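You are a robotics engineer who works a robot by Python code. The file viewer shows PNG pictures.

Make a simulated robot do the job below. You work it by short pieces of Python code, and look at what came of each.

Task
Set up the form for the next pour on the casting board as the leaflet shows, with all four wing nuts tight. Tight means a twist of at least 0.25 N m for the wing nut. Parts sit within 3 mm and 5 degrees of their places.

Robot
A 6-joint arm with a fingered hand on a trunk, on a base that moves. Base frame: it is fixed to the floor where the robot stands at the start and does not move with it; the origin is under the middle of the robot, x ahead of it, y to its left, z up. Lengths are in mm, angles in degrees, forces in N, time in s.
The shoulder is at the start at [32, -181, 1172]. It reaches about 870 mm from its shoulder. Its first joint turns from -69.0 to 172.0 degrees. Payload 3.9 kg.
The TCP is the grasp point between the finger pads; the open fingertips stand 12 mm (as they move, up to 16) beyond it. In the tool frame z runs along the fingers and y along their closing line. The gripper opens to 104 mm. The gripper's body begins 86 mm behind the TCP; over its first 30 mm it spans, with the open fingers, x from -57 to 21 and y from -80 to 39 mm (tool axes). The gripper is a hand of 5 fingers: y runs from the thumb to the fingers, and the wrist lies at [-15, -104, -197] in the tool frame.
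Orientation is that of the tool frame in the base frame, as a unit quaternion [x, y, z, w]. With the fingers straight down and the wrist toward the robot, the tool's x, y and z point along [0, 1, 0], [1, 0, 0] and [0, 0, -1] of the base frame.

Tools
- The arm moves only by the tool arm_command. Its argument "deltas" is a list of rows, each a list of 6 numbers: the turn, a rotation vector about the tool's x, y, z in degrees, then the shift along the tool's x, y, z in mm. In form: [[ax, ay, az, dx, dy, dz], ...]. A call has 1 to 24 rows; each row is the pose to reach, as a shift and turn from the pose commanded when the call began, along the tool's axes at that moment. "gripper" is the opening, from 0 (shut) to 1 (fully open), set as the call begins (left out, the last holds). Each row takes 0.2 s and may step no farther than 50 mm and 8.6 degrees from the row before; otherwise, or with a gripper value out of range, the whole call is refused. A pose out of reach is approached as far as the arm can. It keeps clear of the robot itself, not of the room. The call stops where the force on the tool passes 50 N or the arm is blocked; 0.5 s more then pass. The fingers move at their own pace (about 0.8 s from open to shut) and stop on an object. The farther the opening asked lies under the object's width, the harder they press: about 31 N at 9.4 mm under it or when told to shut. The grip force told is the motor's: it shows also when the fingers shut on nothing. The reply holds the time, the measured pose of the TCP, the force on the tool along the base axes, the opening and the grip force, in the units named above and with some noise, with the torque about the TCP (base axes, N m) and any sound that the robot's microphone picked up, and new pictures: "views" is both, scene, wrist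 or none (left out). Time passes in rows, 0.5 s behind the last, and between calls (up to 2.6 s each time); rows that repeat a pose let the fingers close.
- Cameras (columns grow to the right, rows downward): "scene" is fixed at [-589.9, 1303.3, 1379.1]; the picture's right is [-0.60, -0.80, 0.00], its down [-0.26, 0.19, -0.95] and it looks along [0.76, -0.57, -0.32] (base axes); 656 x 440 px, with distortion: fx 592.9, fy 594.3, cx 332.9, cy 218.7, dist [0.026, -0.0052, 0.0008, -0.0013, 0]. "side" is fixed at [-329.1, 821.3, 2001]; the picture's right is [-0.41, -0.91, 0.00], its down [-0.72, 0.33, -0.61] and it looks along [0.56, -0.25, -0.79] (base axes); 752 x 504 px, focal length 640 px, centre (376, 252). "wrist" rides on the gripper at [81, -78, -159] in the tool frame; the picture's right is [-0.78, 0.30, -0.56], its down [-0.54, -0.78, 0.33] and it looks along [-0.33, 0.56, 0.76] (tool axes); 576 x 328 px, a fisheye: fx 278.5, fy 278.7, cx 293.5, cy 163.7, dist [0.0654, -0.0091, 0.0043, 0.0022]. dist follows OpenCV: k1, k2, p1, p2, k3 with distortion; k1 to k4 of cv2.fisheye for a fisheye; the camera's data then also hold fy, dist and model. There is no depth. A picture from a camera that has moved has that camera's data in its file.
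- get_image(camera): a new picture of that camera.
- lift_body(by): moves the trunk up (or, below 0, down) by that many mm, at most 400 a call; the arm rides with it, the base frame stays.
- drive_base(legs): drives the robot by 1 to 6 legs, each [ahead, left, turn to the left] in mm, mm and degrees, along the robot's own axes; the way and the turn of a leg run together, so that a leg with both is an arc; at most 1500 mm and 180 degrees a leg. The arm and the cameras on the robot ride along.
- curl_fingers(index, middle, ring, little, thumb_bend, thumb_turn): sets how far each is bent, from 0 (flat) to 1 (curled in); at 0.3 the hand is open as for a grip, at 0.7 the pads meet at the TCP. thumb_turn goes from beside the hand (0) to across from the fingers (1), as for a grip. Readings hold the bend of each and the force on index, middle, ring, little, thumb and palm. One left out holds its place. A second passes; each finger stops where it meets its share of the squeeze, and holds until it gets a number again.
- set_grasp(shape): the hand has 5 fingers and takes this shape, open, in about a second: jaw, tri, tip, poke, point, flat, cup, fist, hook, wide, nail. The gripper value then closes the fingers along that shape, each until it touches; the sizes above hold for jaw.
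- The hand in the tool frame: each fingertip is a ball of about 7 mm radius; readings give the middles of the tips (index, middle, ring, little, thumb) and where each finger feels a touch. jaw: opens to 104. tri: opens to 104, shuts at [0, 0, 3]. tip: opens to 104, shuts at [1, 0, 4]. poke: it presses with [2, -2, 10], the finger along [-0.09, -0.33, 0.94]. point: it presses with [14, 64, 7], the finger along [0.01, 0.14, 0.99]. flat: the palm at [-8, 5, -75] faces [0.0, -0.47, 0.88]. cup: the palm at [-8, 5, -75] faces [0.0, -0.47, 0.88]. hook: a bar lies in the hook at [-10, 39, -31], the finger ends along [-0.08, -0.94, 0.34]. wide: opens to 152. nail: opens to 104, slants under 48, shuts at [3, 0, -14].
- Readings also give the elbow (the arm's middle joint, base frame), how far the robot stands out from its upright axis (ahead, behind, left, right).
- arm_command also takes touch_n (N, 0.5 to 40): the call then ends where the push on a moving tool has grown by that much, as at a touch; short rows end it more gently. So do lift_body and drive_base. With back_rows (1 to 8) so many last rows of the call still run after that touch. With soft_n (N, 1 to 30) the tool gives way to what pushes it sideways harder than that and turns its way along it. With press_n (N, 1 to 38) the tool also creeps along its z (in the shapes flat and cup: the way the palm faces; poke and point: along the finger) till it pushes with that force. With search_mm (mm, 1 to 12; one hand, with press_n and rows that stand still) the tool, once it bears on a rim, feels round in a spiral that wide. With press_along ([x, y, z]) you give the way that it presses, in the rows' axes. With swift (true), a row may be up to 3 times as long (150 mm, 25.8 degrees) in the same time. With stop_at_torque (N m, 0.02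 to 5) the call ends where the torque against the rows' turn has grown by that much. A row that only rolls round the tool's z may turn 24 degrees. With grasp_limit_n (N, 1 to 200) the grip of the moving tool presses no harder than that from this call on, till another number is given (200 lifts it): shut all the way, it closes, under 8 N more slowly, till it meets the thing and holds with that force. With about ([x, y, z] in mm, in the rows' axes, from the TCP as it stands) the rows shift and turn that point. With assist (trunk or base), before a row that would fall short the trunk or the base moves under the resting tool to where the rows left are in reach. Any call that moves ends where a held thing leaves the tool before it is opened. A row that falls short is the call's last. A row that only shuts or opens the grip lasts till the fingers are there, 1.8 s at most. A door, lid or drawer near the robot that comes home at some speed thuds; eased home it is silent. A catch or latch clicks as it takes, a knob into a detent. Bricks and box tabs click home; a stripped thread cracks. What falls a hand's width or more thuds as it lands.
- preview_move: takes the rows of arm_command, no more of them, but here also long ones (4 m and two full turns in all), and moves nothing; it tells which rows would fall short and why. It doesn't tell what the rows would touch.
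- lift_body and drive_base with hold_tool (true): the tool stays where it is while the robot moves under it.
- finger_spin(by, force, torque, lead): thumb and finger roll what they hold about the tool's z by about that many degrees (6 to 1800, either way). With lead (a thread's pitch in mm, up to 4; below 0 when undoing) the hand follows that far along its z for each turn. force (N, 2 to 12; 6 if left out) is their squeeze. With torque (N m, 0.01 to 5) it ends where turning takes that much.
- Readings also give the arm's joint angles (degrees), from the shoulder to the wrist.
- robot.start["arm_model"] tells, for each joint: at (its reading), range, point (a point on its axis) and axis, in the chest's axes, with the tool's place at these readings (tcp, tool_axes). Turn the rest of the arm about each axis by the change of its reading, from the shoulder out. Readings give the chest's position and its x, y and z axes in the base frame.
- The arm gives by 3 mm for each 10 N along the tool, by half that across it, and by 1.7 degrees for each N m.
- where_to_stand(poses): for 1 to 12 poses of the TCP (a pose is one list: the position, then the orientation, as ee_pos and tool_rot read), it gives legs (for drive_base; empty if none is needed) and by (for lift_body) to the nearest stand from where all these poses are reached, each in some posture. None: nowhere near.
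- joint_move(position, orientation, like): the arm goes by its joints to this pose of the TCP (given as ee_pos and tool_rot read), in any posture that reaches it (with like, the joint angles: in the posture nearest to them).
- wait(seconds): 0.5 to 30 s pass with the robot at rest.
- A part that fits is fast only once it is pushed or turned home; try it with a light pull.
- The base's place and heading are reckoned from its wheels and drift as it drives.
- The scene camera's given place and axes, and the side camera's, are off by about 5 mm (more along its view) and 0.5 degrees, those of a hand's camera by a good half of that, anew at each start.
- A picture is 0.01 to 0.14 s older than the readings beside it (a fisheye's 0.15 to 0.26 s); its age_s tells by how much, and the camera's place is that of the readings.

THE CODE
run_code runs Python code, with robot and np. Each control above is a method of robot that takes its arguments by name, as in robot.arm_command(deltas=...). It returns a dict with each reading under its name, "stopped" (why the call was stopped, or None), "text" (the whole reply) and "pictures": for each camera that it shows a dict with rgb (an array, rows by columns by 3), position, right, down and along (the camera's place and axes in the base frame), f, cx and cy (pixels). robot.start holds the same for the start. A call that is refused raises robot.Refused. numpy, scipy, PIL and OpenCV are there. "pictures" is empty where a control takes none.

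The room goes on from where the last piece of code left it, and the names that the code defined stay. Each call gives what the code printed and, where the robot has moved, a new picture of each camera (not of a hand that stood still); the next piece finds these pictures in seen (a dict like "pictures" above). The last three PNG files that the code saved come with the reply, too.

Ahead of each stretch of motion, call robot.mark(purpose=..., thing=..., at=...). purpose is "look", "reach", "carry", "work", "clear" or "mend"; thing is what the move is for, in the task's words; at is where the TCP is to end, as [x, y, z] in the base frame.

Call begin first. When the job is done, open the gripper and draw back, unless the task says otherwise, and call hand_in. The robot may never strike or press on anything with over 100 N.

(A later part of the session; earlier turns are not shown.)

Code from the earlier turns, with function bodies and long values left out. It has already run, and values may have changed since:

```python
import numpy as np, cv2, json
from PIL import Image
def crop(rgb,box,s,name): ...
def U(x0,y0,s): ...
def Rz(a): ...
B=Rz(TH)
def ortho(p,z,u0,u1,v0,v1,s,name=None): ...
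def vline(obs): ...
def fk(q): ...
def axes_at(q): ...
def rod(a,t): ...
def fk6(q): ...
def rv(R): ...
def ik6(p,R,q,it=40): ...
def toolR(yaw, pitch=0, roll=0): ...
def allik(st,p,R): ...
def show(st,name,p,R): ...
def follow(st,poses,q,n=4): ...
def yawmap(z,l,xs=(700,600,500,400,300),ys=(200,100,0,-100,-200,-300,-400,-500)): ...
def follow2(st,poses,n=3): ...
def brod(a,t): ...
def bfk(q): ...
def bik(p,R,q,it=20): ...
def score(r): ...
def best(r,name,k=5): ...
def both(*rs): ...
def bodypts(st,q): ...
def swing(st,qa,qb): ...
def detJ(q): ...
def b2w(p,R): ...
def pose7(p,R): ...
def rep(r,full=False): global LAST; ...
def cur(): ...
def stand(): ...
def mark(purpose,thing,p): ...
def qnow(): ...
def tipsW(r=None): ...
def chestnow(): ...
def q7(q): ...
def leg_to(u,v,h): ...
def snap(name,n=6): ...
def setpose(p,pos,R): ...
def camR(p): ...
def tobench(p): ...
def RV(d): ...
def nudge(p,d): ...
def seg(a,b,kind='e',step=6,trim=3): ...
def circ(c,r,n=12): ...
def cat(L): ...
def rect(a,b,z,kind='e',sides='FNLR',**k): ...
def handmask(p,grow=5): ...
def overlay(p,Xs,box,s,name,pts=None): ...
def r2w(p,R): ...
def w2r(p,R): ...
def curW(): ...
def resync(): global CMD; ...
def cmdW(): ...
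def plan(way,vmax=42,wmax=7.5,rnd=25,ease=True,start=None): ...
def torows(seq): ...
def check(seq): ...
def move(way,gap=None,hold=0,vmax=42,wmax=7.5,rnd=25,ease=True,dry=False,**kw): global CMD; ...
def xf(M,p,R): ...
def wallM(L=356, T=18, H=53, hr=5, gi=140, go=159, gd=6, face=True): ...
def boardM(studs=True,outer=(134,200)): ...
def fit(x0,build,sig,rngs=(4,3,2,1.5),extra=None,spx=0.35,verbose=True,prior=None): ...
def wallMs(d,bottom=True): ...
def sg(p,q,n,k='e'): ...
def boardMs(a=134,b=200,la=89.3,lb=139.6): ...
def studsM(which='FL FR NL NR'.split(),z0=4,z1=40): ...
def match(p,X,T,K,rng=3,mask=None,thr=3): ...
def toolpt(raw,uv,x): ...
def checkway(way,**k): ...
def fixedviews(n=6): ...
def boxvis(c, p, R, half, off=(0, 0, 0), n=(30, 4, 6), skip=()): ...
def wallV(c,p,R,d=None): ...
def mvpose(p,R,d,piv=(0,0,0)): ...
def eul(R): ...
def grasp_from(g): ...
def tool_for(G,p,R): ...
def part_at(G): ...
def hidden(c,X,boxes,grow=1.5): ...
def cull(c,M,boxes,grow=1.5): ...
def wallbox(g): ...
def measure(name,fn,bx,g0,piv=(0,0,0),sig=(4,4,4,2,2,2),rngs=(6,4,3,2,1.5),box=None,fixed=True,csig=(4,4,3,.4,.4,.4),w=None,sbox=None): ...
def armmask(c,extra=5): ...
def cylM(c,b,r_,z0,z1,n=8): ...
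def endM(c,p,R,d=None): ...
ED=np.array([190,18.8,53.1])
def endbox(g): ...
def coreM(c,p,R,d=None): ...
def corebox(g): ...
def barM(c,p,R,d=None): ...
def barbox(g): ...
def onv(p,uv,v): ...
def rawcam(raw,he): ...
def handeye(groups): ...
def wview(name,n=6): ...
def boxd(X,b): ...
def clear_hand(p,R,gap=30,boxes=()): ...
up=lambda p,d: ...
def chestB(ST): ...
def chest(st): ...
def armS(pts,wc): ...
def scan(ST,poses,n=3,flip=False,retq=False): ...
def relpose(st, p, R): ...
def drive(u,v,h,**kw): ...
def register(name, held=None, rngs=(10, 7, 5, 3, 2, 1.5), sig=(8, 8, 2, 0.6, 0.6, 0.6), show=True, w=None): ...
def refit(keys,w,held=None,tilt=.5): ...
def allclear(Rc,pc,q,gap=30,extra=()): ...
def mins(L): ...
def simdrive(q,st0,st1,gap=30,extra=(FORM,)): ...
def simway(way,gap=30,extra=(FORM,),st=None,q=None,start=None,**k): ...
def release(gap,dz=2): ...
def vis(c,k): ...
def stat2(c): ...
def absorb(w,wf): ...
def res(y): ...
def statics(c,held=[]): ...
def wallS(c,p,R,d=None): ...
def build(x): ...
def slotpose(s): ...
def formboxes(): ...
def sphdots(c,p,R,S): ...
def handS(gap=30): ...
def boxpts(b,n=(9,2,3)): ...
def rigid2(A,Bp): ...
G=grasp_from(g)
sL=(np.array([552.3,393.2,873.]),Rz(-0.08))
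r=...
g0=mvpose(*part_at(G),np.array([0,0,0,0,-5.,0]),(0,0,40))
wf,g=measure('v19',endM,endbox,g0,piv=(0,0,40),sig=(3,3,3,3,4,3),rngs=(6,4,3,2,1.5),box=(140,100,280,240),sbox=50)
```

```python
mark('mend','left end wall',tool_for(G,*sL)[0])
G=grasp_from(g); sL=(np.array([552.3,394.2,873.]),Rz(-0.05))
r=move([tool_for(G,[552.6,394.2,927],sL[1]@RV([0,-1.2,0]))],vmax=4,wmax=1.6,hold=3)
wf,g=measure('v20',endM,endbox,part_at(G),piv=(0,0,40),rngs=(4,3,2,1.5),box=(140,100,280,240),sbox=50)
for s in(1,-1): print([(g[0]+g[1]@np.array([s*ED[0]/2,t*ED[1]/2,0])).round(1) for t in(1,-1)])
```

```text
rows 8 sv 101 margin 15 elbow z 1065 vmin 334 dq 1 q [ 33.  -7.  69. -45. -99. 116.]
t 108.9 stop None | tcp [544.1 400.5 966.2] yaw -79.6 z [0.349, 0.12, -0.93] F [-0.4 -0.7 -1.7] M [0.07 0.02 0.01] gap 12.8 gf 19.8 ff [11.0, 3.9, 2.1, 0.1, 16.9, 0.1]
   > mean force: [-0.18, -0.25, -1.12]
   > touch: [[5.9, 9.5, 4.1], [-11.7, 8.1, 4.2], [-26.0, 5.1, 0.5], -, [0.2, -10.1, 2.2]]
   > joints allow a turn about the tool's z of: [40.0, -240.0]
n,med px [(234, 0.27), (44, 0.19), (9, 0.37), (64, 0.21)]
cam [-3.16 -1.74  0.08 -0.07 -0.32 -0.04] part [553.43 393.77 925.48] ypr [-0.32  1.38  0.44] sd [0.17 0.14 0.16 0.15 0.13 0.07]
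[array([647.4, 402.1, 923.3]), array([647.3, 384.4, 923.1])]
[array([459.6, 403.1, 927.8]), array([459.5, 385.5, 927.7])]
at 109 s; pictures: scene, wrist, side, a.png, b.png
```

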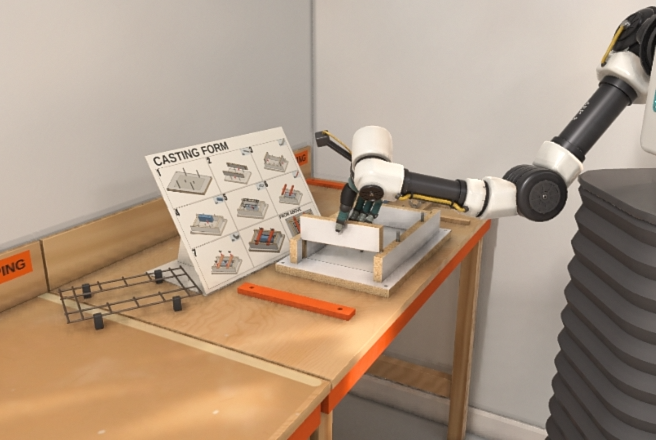

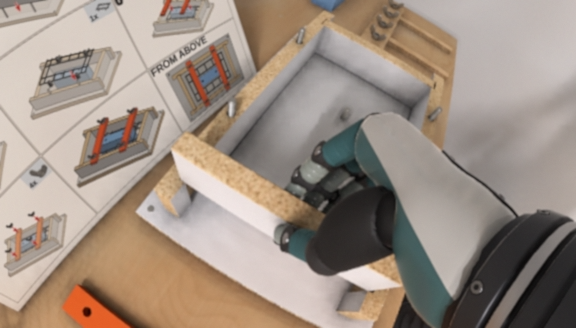

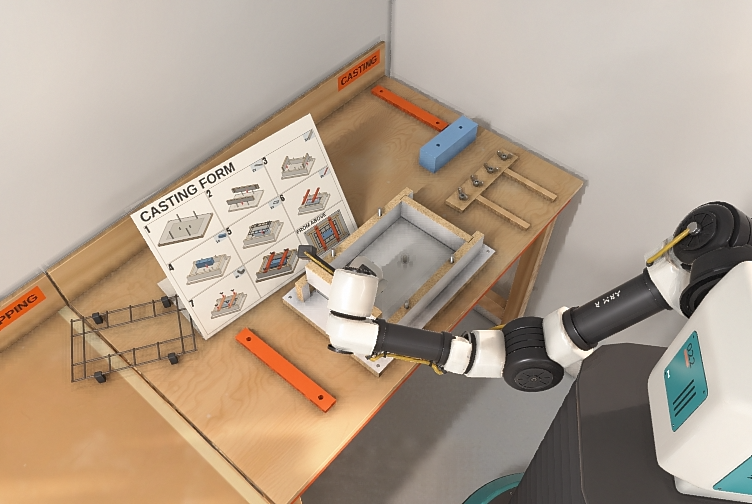

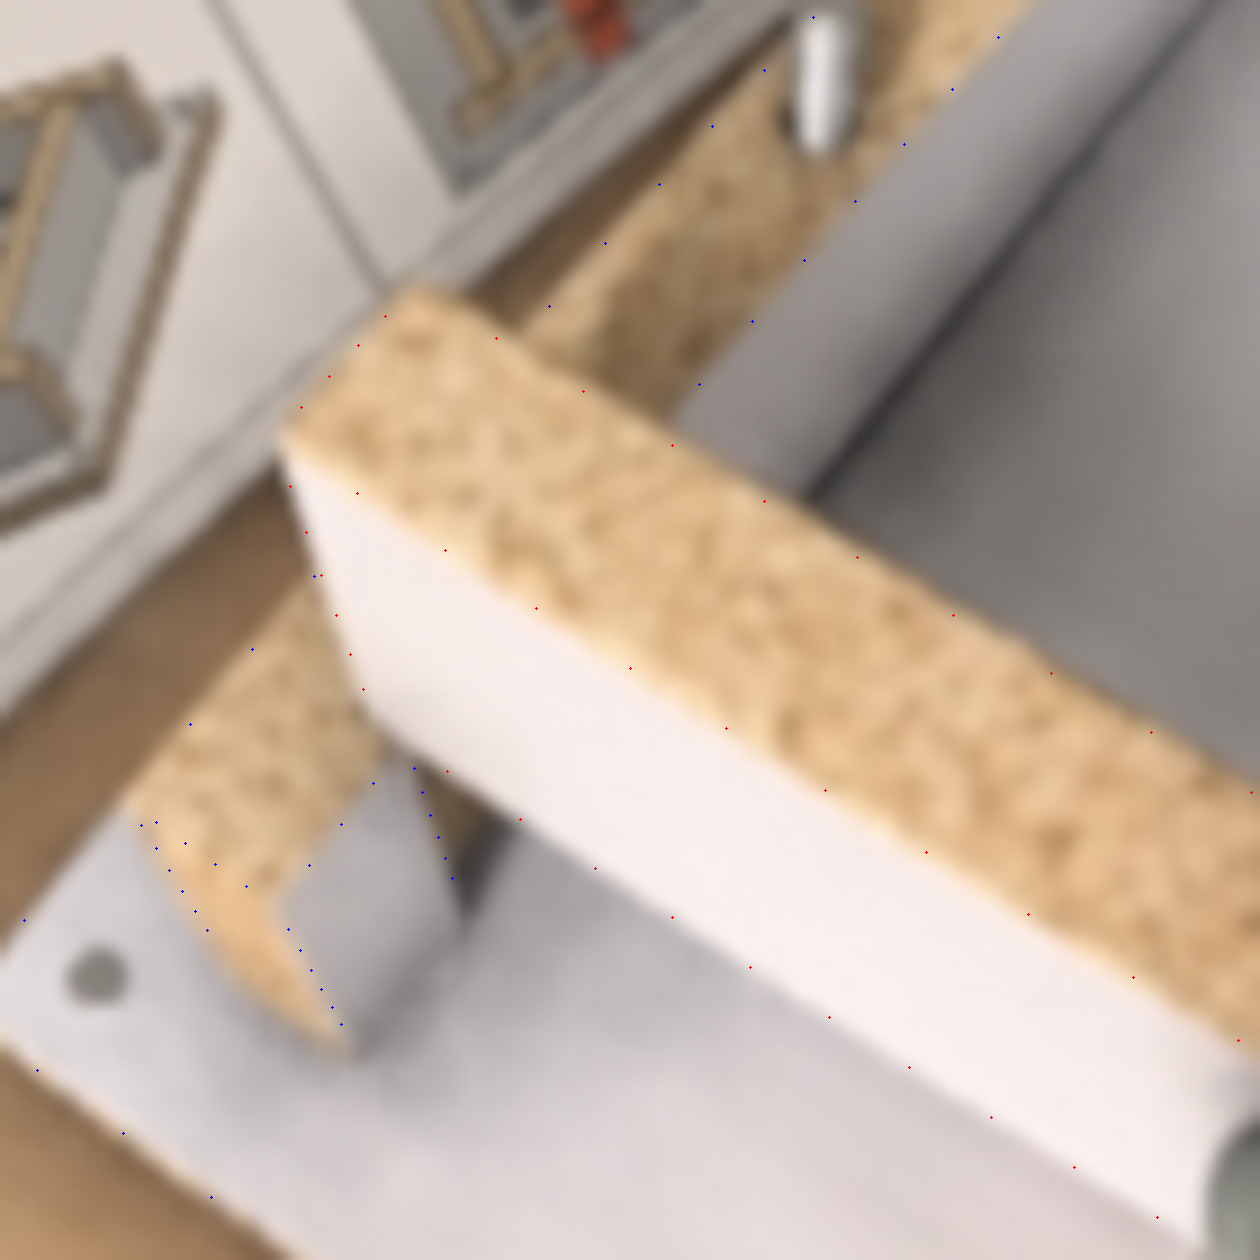

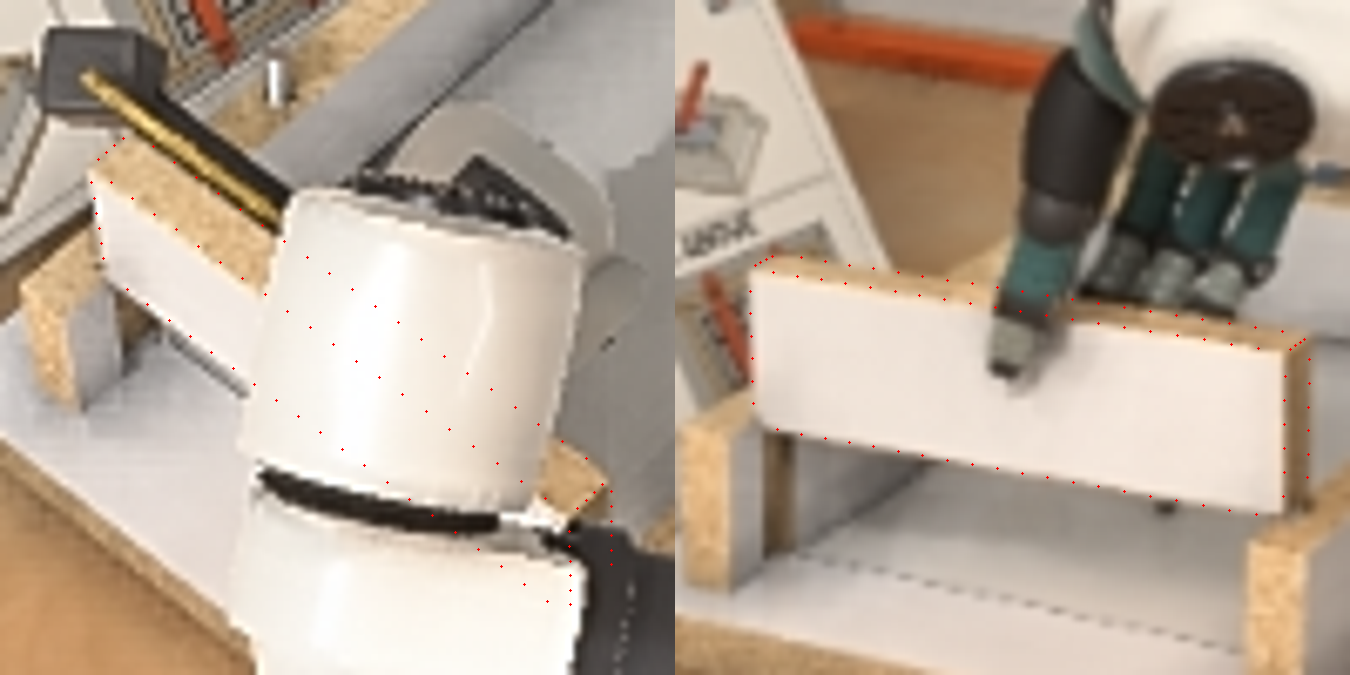

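```python
mark('carry','left end wall',tool_for(G,*sL)[0])
G=grasp_from(g); sL=(np.array([552.7,393.7,873.]),Rz(-0.05))
r=move([tool_for(G,up(sL[0],51),sL[1]@RV([0,.5,0])),tool_for(G,up(sL[0],41),sL[1])],vmax=2.2,wmax=.5,rnd=0,ease=False,touch_n=3)
Mw=B.T@np.array(r['moment'])
if r['stopped'] is None and abs(r['wrist_force'][2]+1.3)<1.5 and abs(Mw[1])<.08:
    r=move([tool_for(G,up(sL[0],-2),sL[1])],vmax=5,ease=False,touch_n=5)
print(part_at(G)[0])
```

```text
rows 7 sv 100 margin 15 elbow z 1072 vmin 339 dq 1 q [ 31.  -8.  69. -47. -96. 118.]
t 110.6 stop None | tcp [543.9 401.  955.3] yaw -79.6 z [0.365, 0.116, -0.924] F [ 1.8 -0.6  0. ] M [-0.02  0.11  0.02] gap 13.0 gf 20.3 ff [10.3, 5.1, 2.8, 0.1, 17.0, 0.0]
   > touch: [[6.1, 10.1, 5.3], [-10.4, 8.7, 3.5], [-25.9, 5.0, -0.9], -, [0.1, -10.2, 2.3]]
   > joints allow a turn about the tool's z of: [50.0, -240.0]
[552.7 393.7 914. ]
at 111 s; pictures: scene, wrist, side
```

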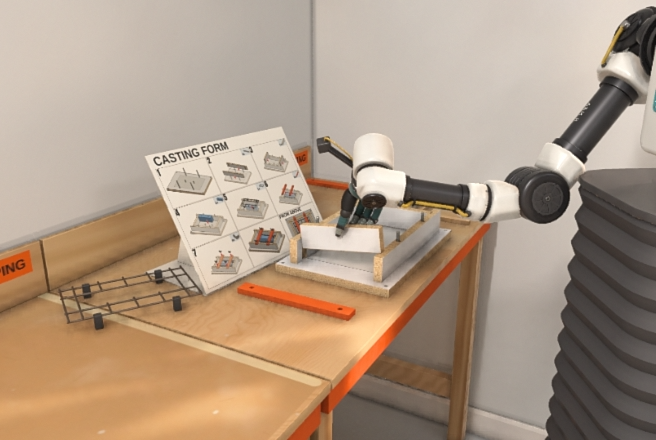

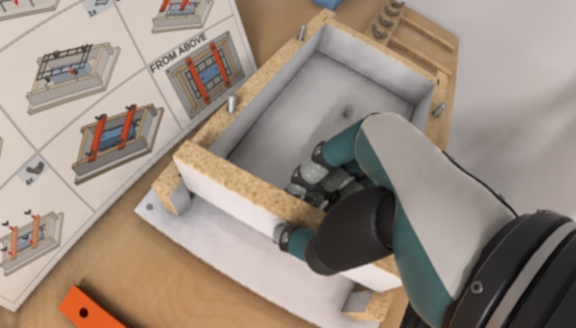

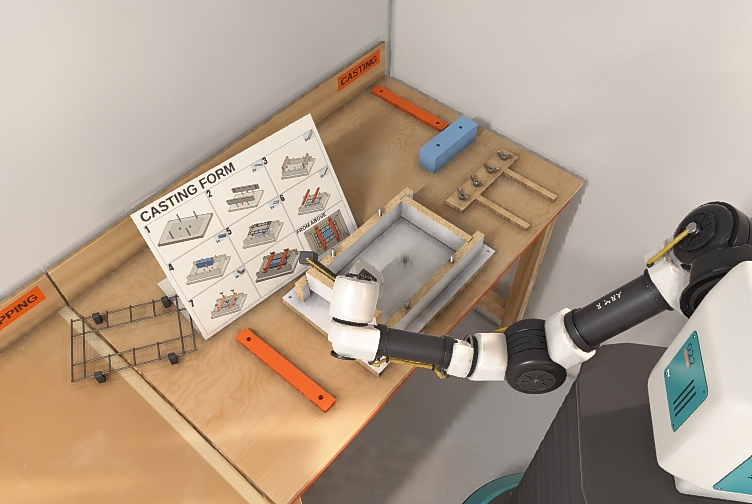

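```python
g0=mvpose(*part_at(G),np.array([0,0,0,0,5.,0]),(0,0,40))
wf,g=measure('v21',endM,endbox,g0,piv=(0,0,40),sig=(3,3,3,3,4,3),rngs=(6,4,3,2,1.5),box=(330,250,430,328),sbox=50)
for s in(1,-1): print([(g[0]+g[1]@np.array([s*ED[0]/2,t*ED[1]/2,0])).round(1) for t in(1,-1)])
s21,c21=fixedviews()
a=np.array(Image.fromarray(wf['rgb']).crop((345,265,415,328)).resize((700,630),Image.BICUBIC)); b=np.array(Image.fromarray(c21['rgb']).crop((365,235,400,270)).resize((630,630),Image.BICUBIC)); Image.fromarray(np.hstack([a,b])).save('c.png')
```

```text
n,med px [(234, 0.25), (41, 0.16), (9, 0.5), (57, 0.17)]
cam [-3.3  -0.81  1.13  0.09 -0.49 -0.01] part [548.86 393.83 915.57] ypr [-0.33  7.6   0.15] sd [0.18 0.14 0.17 0.16 0.17 0.08]
[array([642. , 402.1, 903.2]), array([641.9, 384.5, 903.1])]
[array([455.8, 403.2, 928. ]), array([455.7, 385.5, 928. ])]
at 111 s; pictures: a.png, b.png, c.png
```

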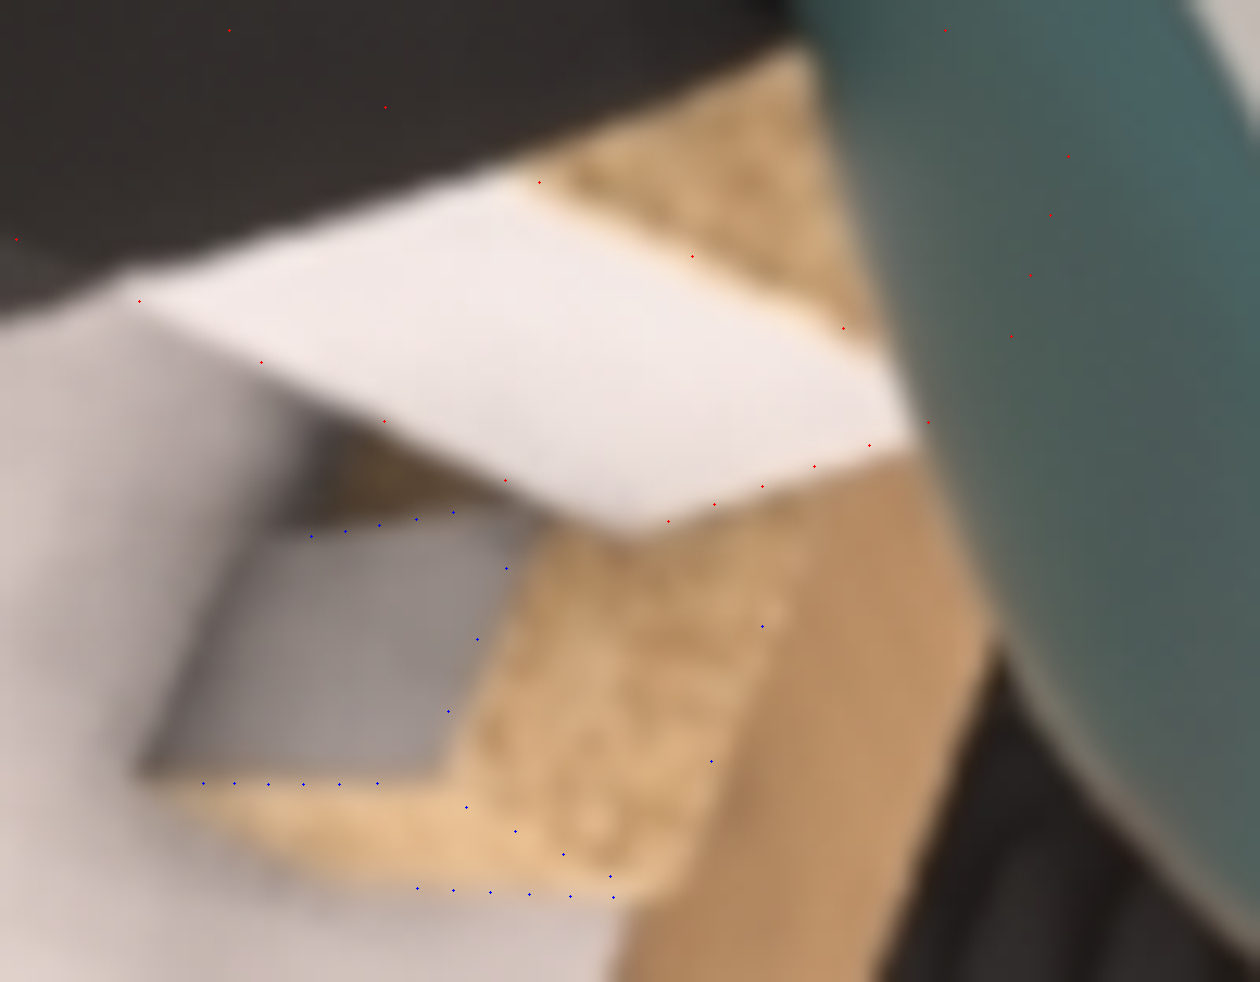

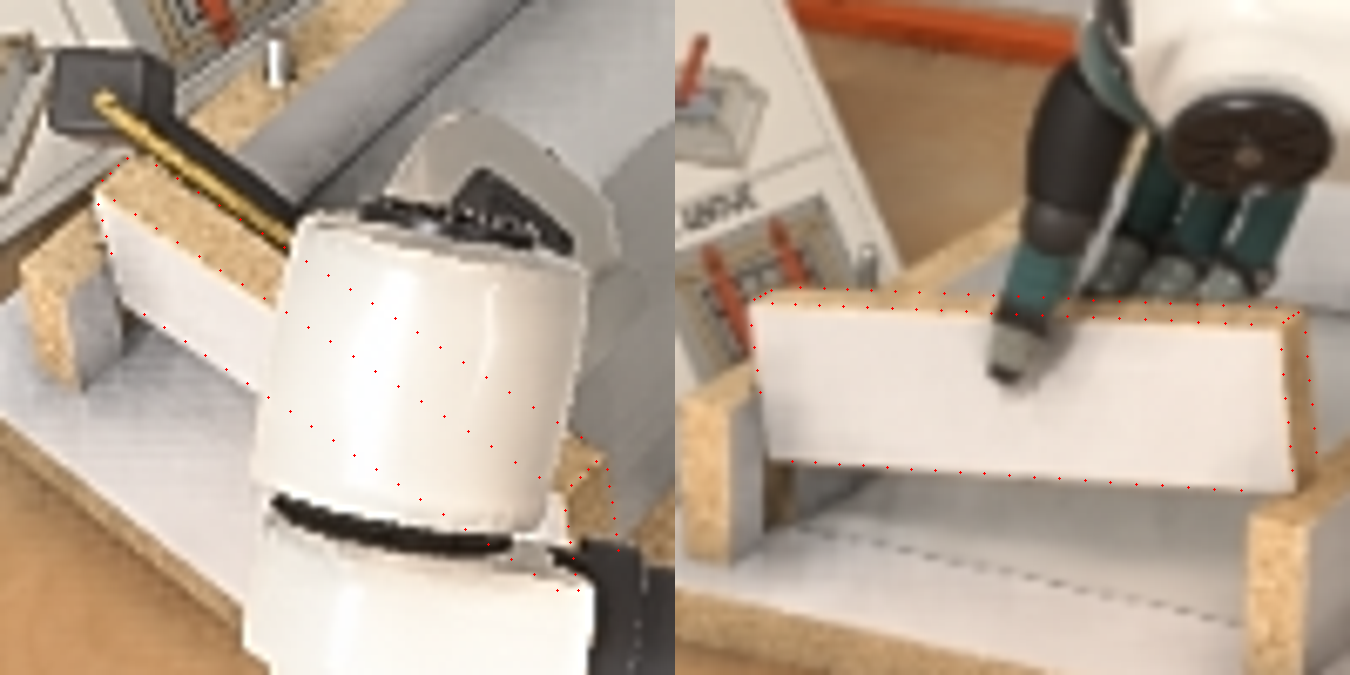

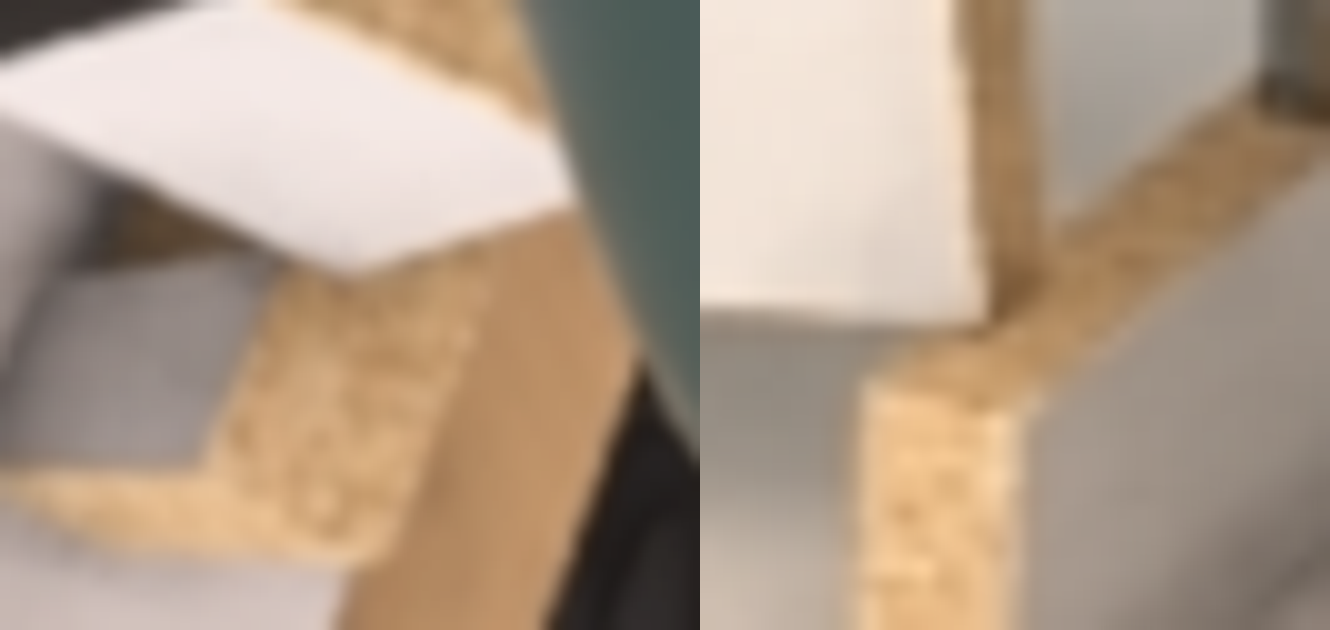

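```python
mark('mend','left end wall',tool_for(G,*sL)[0])
G=grasp_from(g)
Rn=Rz(0.15)@RV([0,5.5,0]); pn=np.array([458.2,393.0,927.3])+Rn@np.array([ED[0]/2,0,0])
r=move([tool_for(G,pn,Rn)],vmax=1.2,wmax=.7,hold=3,ease=False)
wf,g=measure('v22',endM,endbox,mvpose(*part_at(G),np.array([0,0,0,0,-1.5,0]),(0,0,40)),piv=(0,0,40),sig=(3,3,3,3,4,3),rngs=(6,4,3,2,1.5),box=(330,250,430,328),sbox=50)
for s in(1,-1): print([(g[0]+g[1]@np.array([s*ED[0]/2,t*ED[1]/2,0])).round(1) for t in(1,-1)])
```

```text
rows 7 sv 100 margin 15 elbow z 1068 vmin 337 dq 1 q [ 30.  -8.  70. -48. -95. 118.]
t 112.1 stop None | tcp [544.2 401.5 957.7] yaw -79.0 z [0.399, 0.117, -0.91] F [-0.2 -0.9 -1.2] M [-0.04  0.08 -0.02] gap 12.5 gf 20.0 ff [11.1, 4.3, 1.9, 0.1, 16.7, 0.0]
   > mean force: [0.28, -0.39, -0.55]
   > touch: [[5.9, 10.6, 5.2], [-10.8, 8.4, 4.1], [-25.5, 5.1, 0.4], -, [-0.3, -9.8, 2.1]]
   > joints allow a turn about the tool's z of: [50.0, -250.0]
n,med px [(239, 0.25), (40, 0.16), (10, 0.23), (62, 0.2)]
cam [ 0.26 -0.3  -0.23 -0.17 -0.31 -0.12] part [549.07 394.03 917.22] ypr [0.03 6.3  0.4 ] sd [0.17 0.13 0.16 0.16 0.14 0.07]
[array([642.4, 402.9, 907. ]), array([642.4, 385.2, 906.8])]
[array([455.7, 402.8, 927.6]), array([455.7, 385.1, 927.5])]
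at 112 s; pictures: scene, wrist, side, a.png, b.png
```

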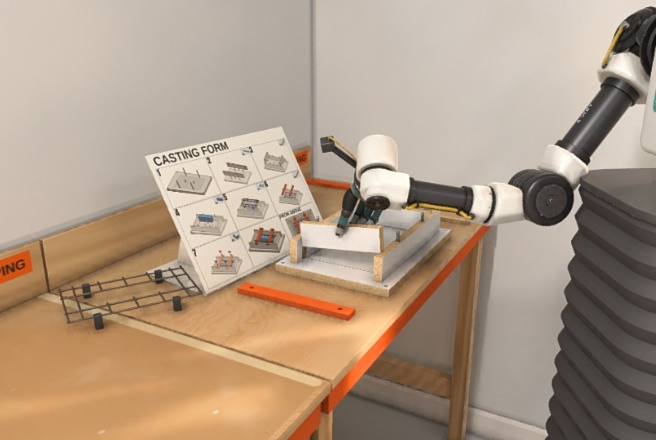

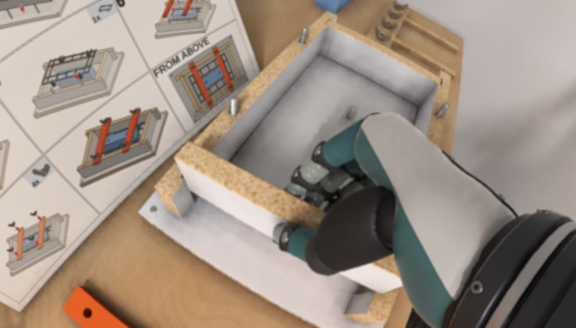

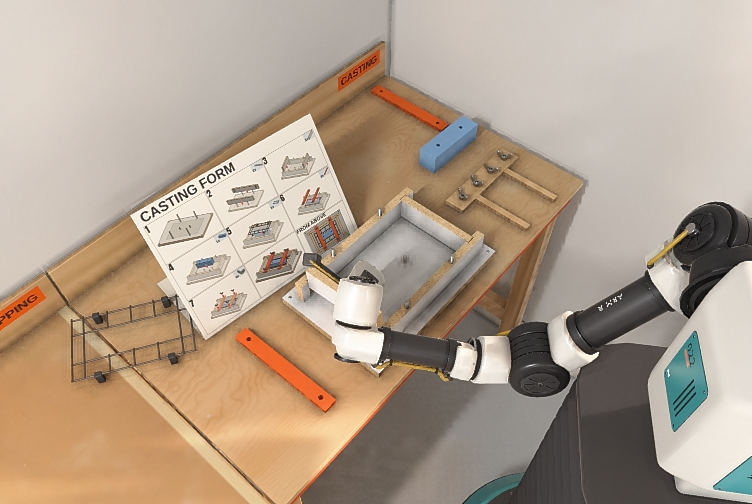

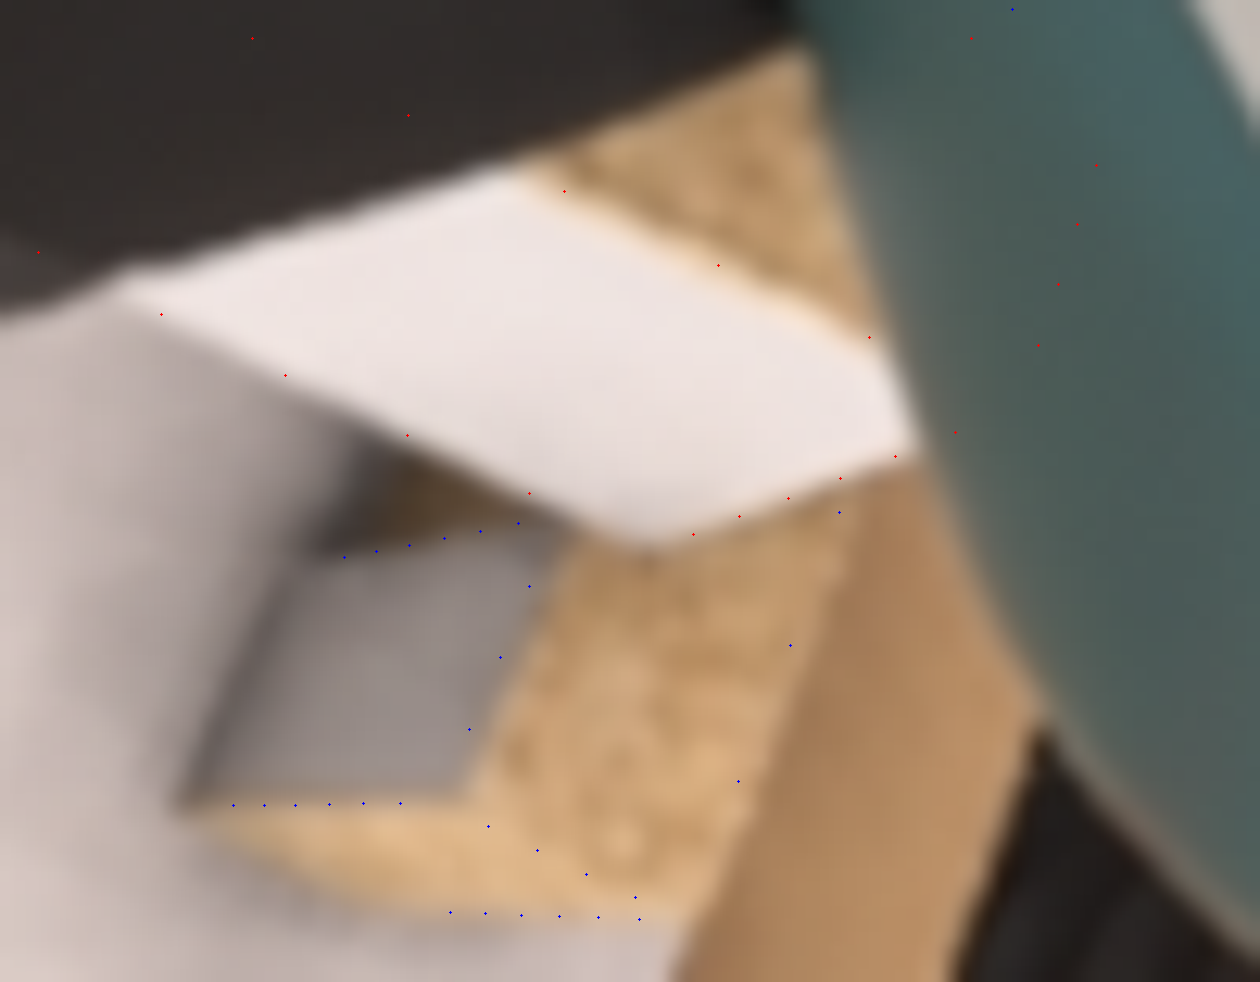

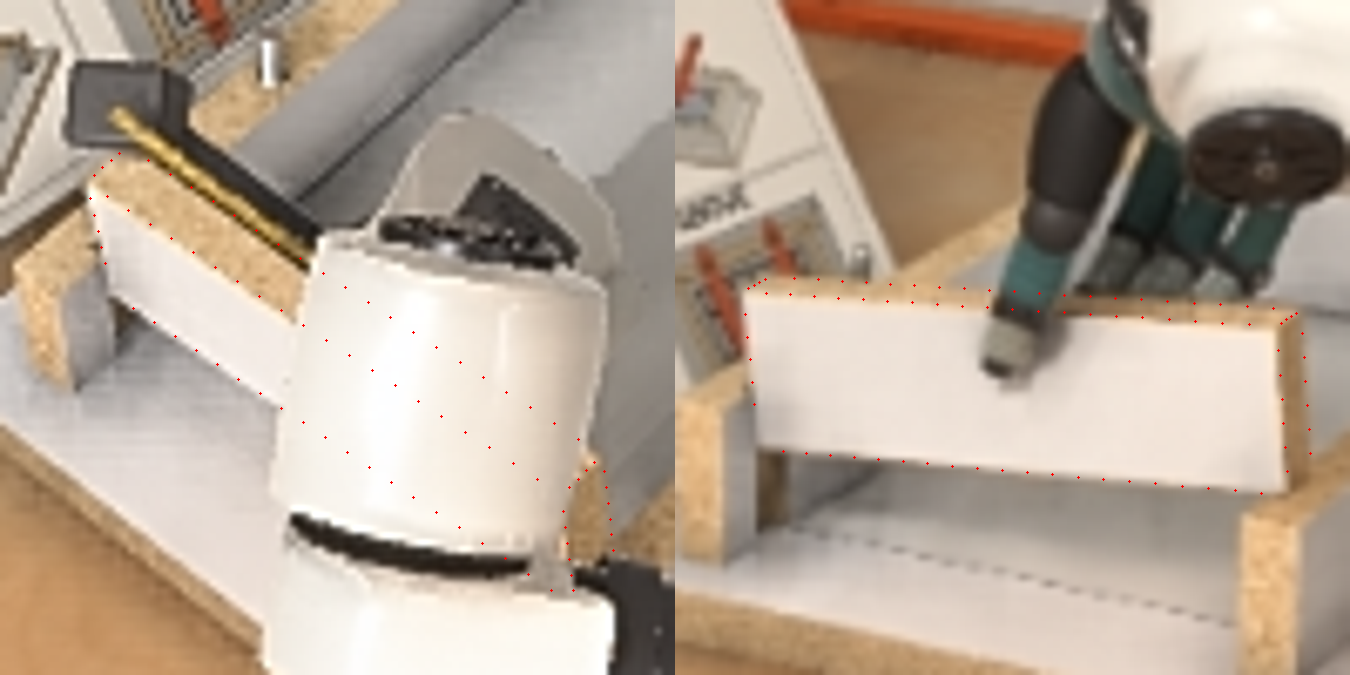

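```python
G=grasp_from(g)
Rn=Rz(0.2)@RV([0,5.3,0]); pn=np.array([458.4,392.9,932.0])+Rn@np.array([ED[0]/2,0,0])
r=move([tool_for(G,up(g[0],4),g[1]),tool_for(G,pn,Rn)],vmax=2.2,wmax=.7,hold=3,ease=False,rnd=0)
wf,g=measure('v23',endM,endbox,mvpose(*part_at(G),np.array([0,0,0,0,-1.5,0]),(0,0,40)),piv=(0,0,40),sig=(3,3,3,3,4,3),rngs=(6,4,3,2,1.5),box=(330,250,430,328),sbox=50)
for s in(1,-1): print([(g[0]+g[1]@np.array([s*ED[0]/2,t*ED[1]/2,0])).round(1) for t in(1,-1)])
```

```text
rows 7 sv 101 margin 15 elbow z 1068 vmin 338 dq 0 q [ 30.  -8.  71. -49. -94. 118.]
t 113.8 stop None | tcp [545.7 401.3 963.5] yaw -78.6 z [0.416, 0.112, -0.902] F [ 0.3 -0.  -0.3] M [-0.02  0.05 -0.07] gap 12.5 gf 19.8 ff [11.7, 4.3, 1.3, 0.0, 17.0, 0.0]
   > mean force: [-0.09, -0.79, -1.17]
   > touch: [[6.4, 10.9, 5.2], [-11.2, 8.1, 4.3], [-26.1, 5.2, 0.3], -, [-0.3, -9.5, 2.7]]
   > joints allow a turn about the tool's z of: [50.0, -240.0]
n,med px [(233, 0.29), (42, 0.11), (10, 0.34), (64, 0.19)]
cam [-1.72 -1.94 -1.31 -0.02 -0.39 -0.07] part [553.76 393.51 922.82] ypr [0.39 2.83 0.13] sd [0.17 0.14 0.16 0.15 0.14 0.08]
[array([647.5, 403. , 918.2]), array([647.6, 385.3, 918.2])]
[array([459.9, 401.7, 927.5]), array([460. , 384. , 927.4])]
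at 114 s; pictures: scene, wrist, side, a.png, b.png
```

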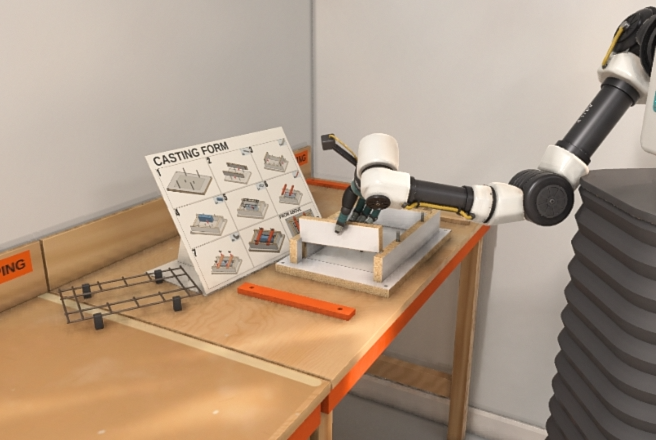

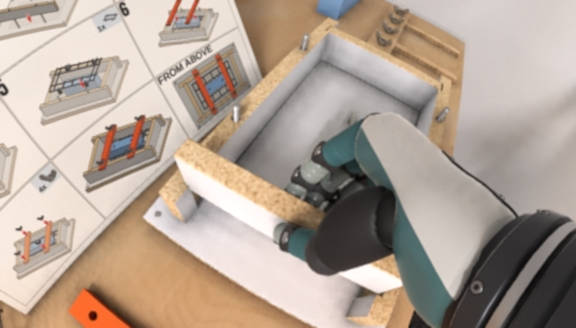

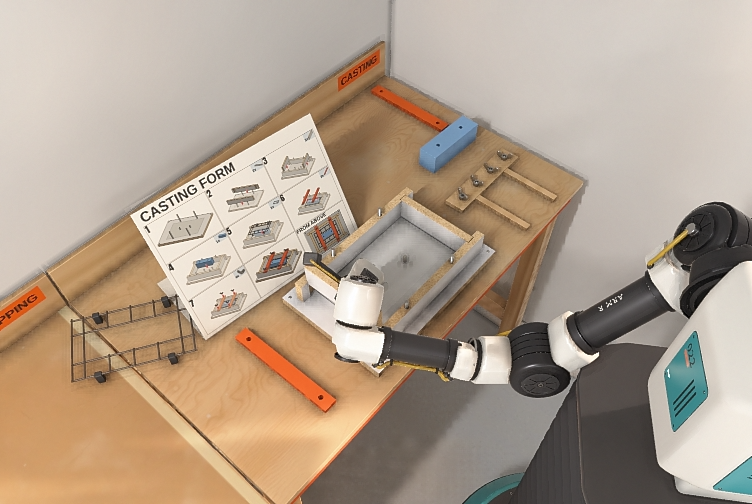

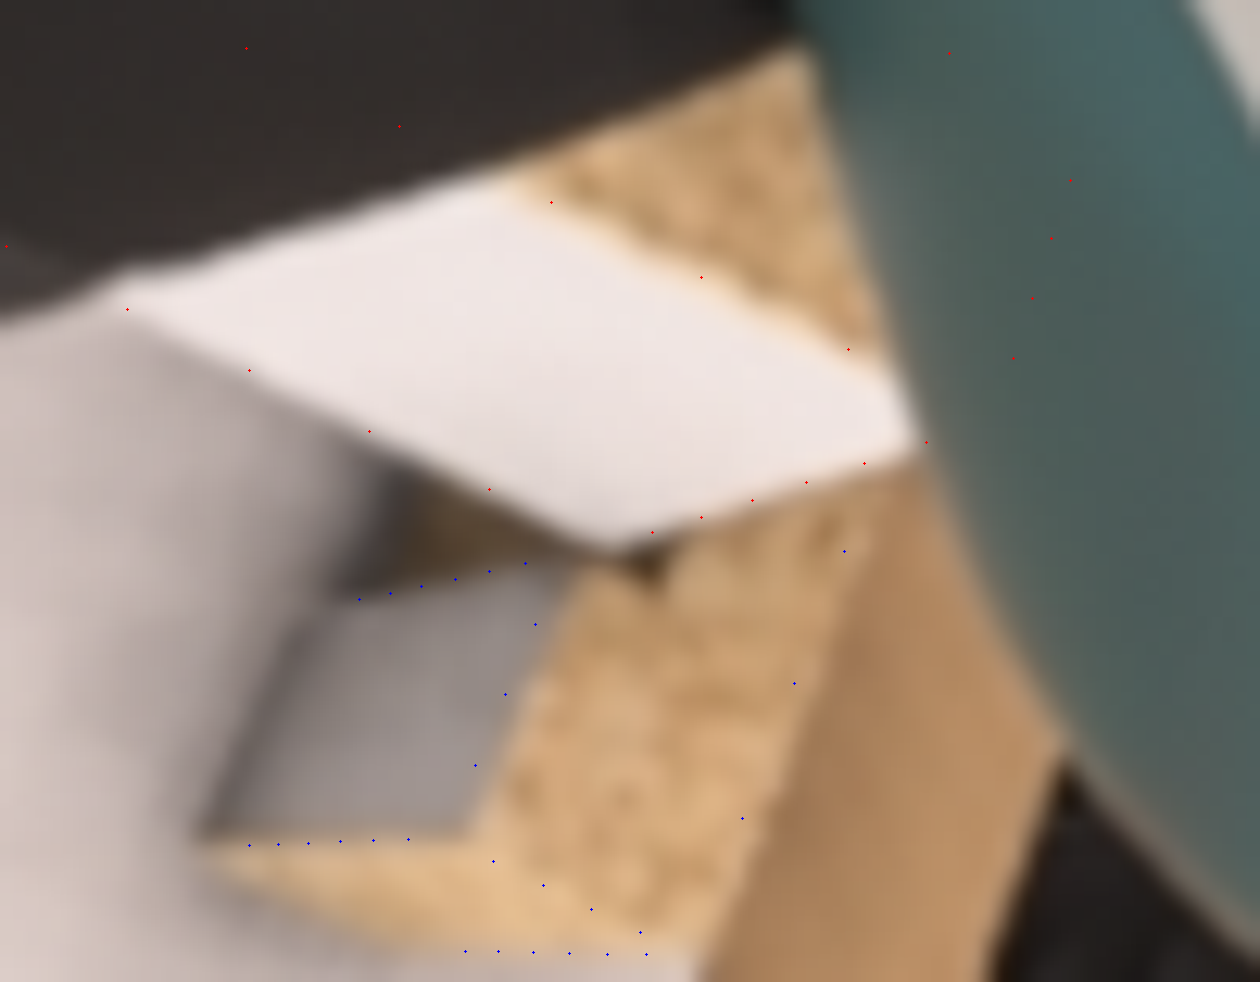

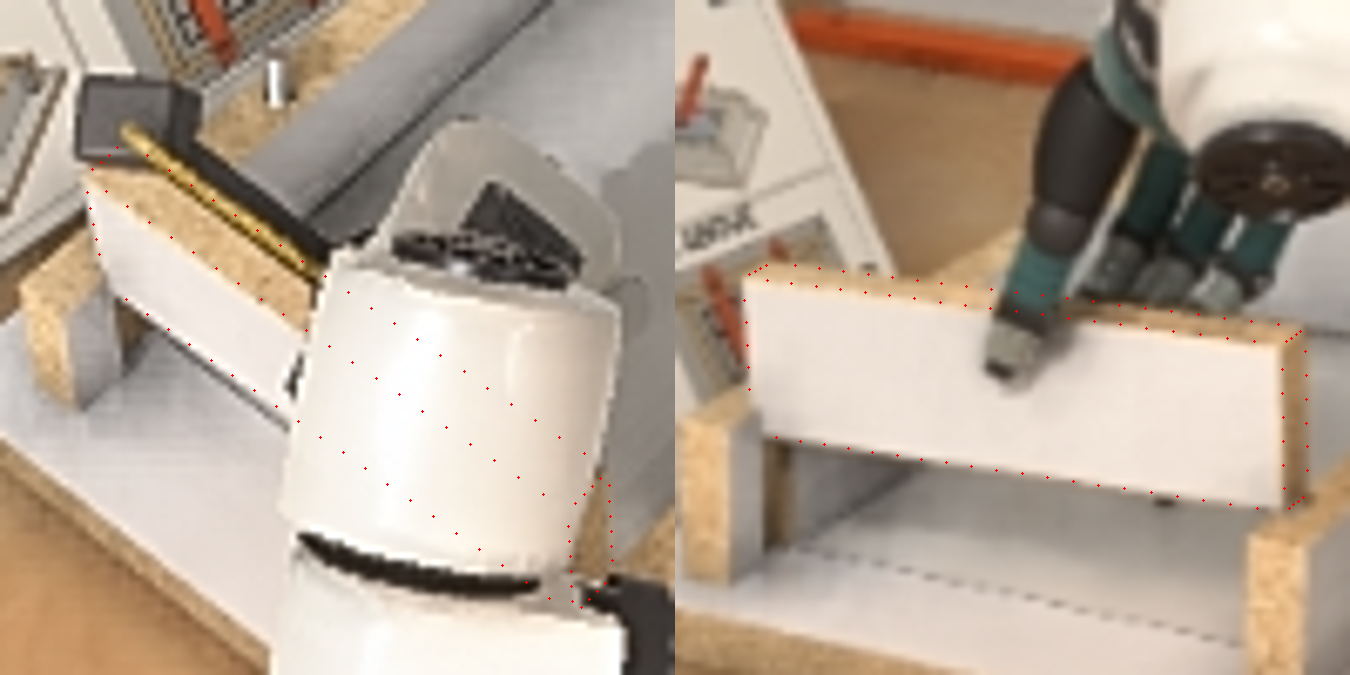

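```python
G=grasp_from(g)
Rn=Rz(-0.9)@g[1]
r=move([tool_for(G,g[0]+[-0.5,0.5,-1.5],Rn)],vmax=.3,wmax=.12,hold=2,ease=False,rnd=0)
wf,g=measure('v24',endM,endbox,mvpose(*part_at(G),np.array([0,0,0,0,-0.5,0]),(0,0,40)),piv=(0,0,40),sig=(3,3,3,3,4,3),rngs=(6,4,3,2,1.5),box=(330,250,430,328),sbox=50)
for s in(1,-1): print([(g[0]+g[1]@np.array([s*ED[0]/2,t*ED[1]/2,0])).round(1) for t in(1,-1)])
```

```text
rows 10 sv 101 margin 15 elbow z 1069 vmin 338 dq 0 q [ 31.  -8.  70. -49. -95. 119.]
t 115.9 stop None | tcp [545.4 400.7 961.6] yaw -79.2 z [0.413, 0.109, -0.904] F [-0.9  0.2 -0.4] M [-0.02  0.05 -0.05] gap 13.0 gf 19.9 ff [11.8, 4.5, 1.8, 0.0, 18.2, 0.1]
   > mean force: [-0.9, -0.51, -1.0]
   > touch: [[6.6, 9.4, 3.4], [-9.9, 8.1, 3.7], [-26.8, 4.8, -0.8], -, [0.1, -10.3, 1.9]]
   > joints allow a turn about the tool's z of: [50.0, -250.0]
n,med px [(236, 0.32), (42, 0.14), (9, 0.34), (63, 0.19)]
cam [-1.73 -1.79  0.07 -0.1  -0.27 -0.07] part [553.72 393.36 921.57] ypr [ 0.44  2.33 -0.45] sd [0.18 0.14 0.16 0.16 0.13 0.07]
[array([647.5, 402.9, 917.7]), array([647.6, 385.2, 917.8])]
[array([459.8, 401.5, 925.3]), array([459.9, 383.8, 925.5])]
at 116 s; pictures: scene, wrist, side, a.png, b.png
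```

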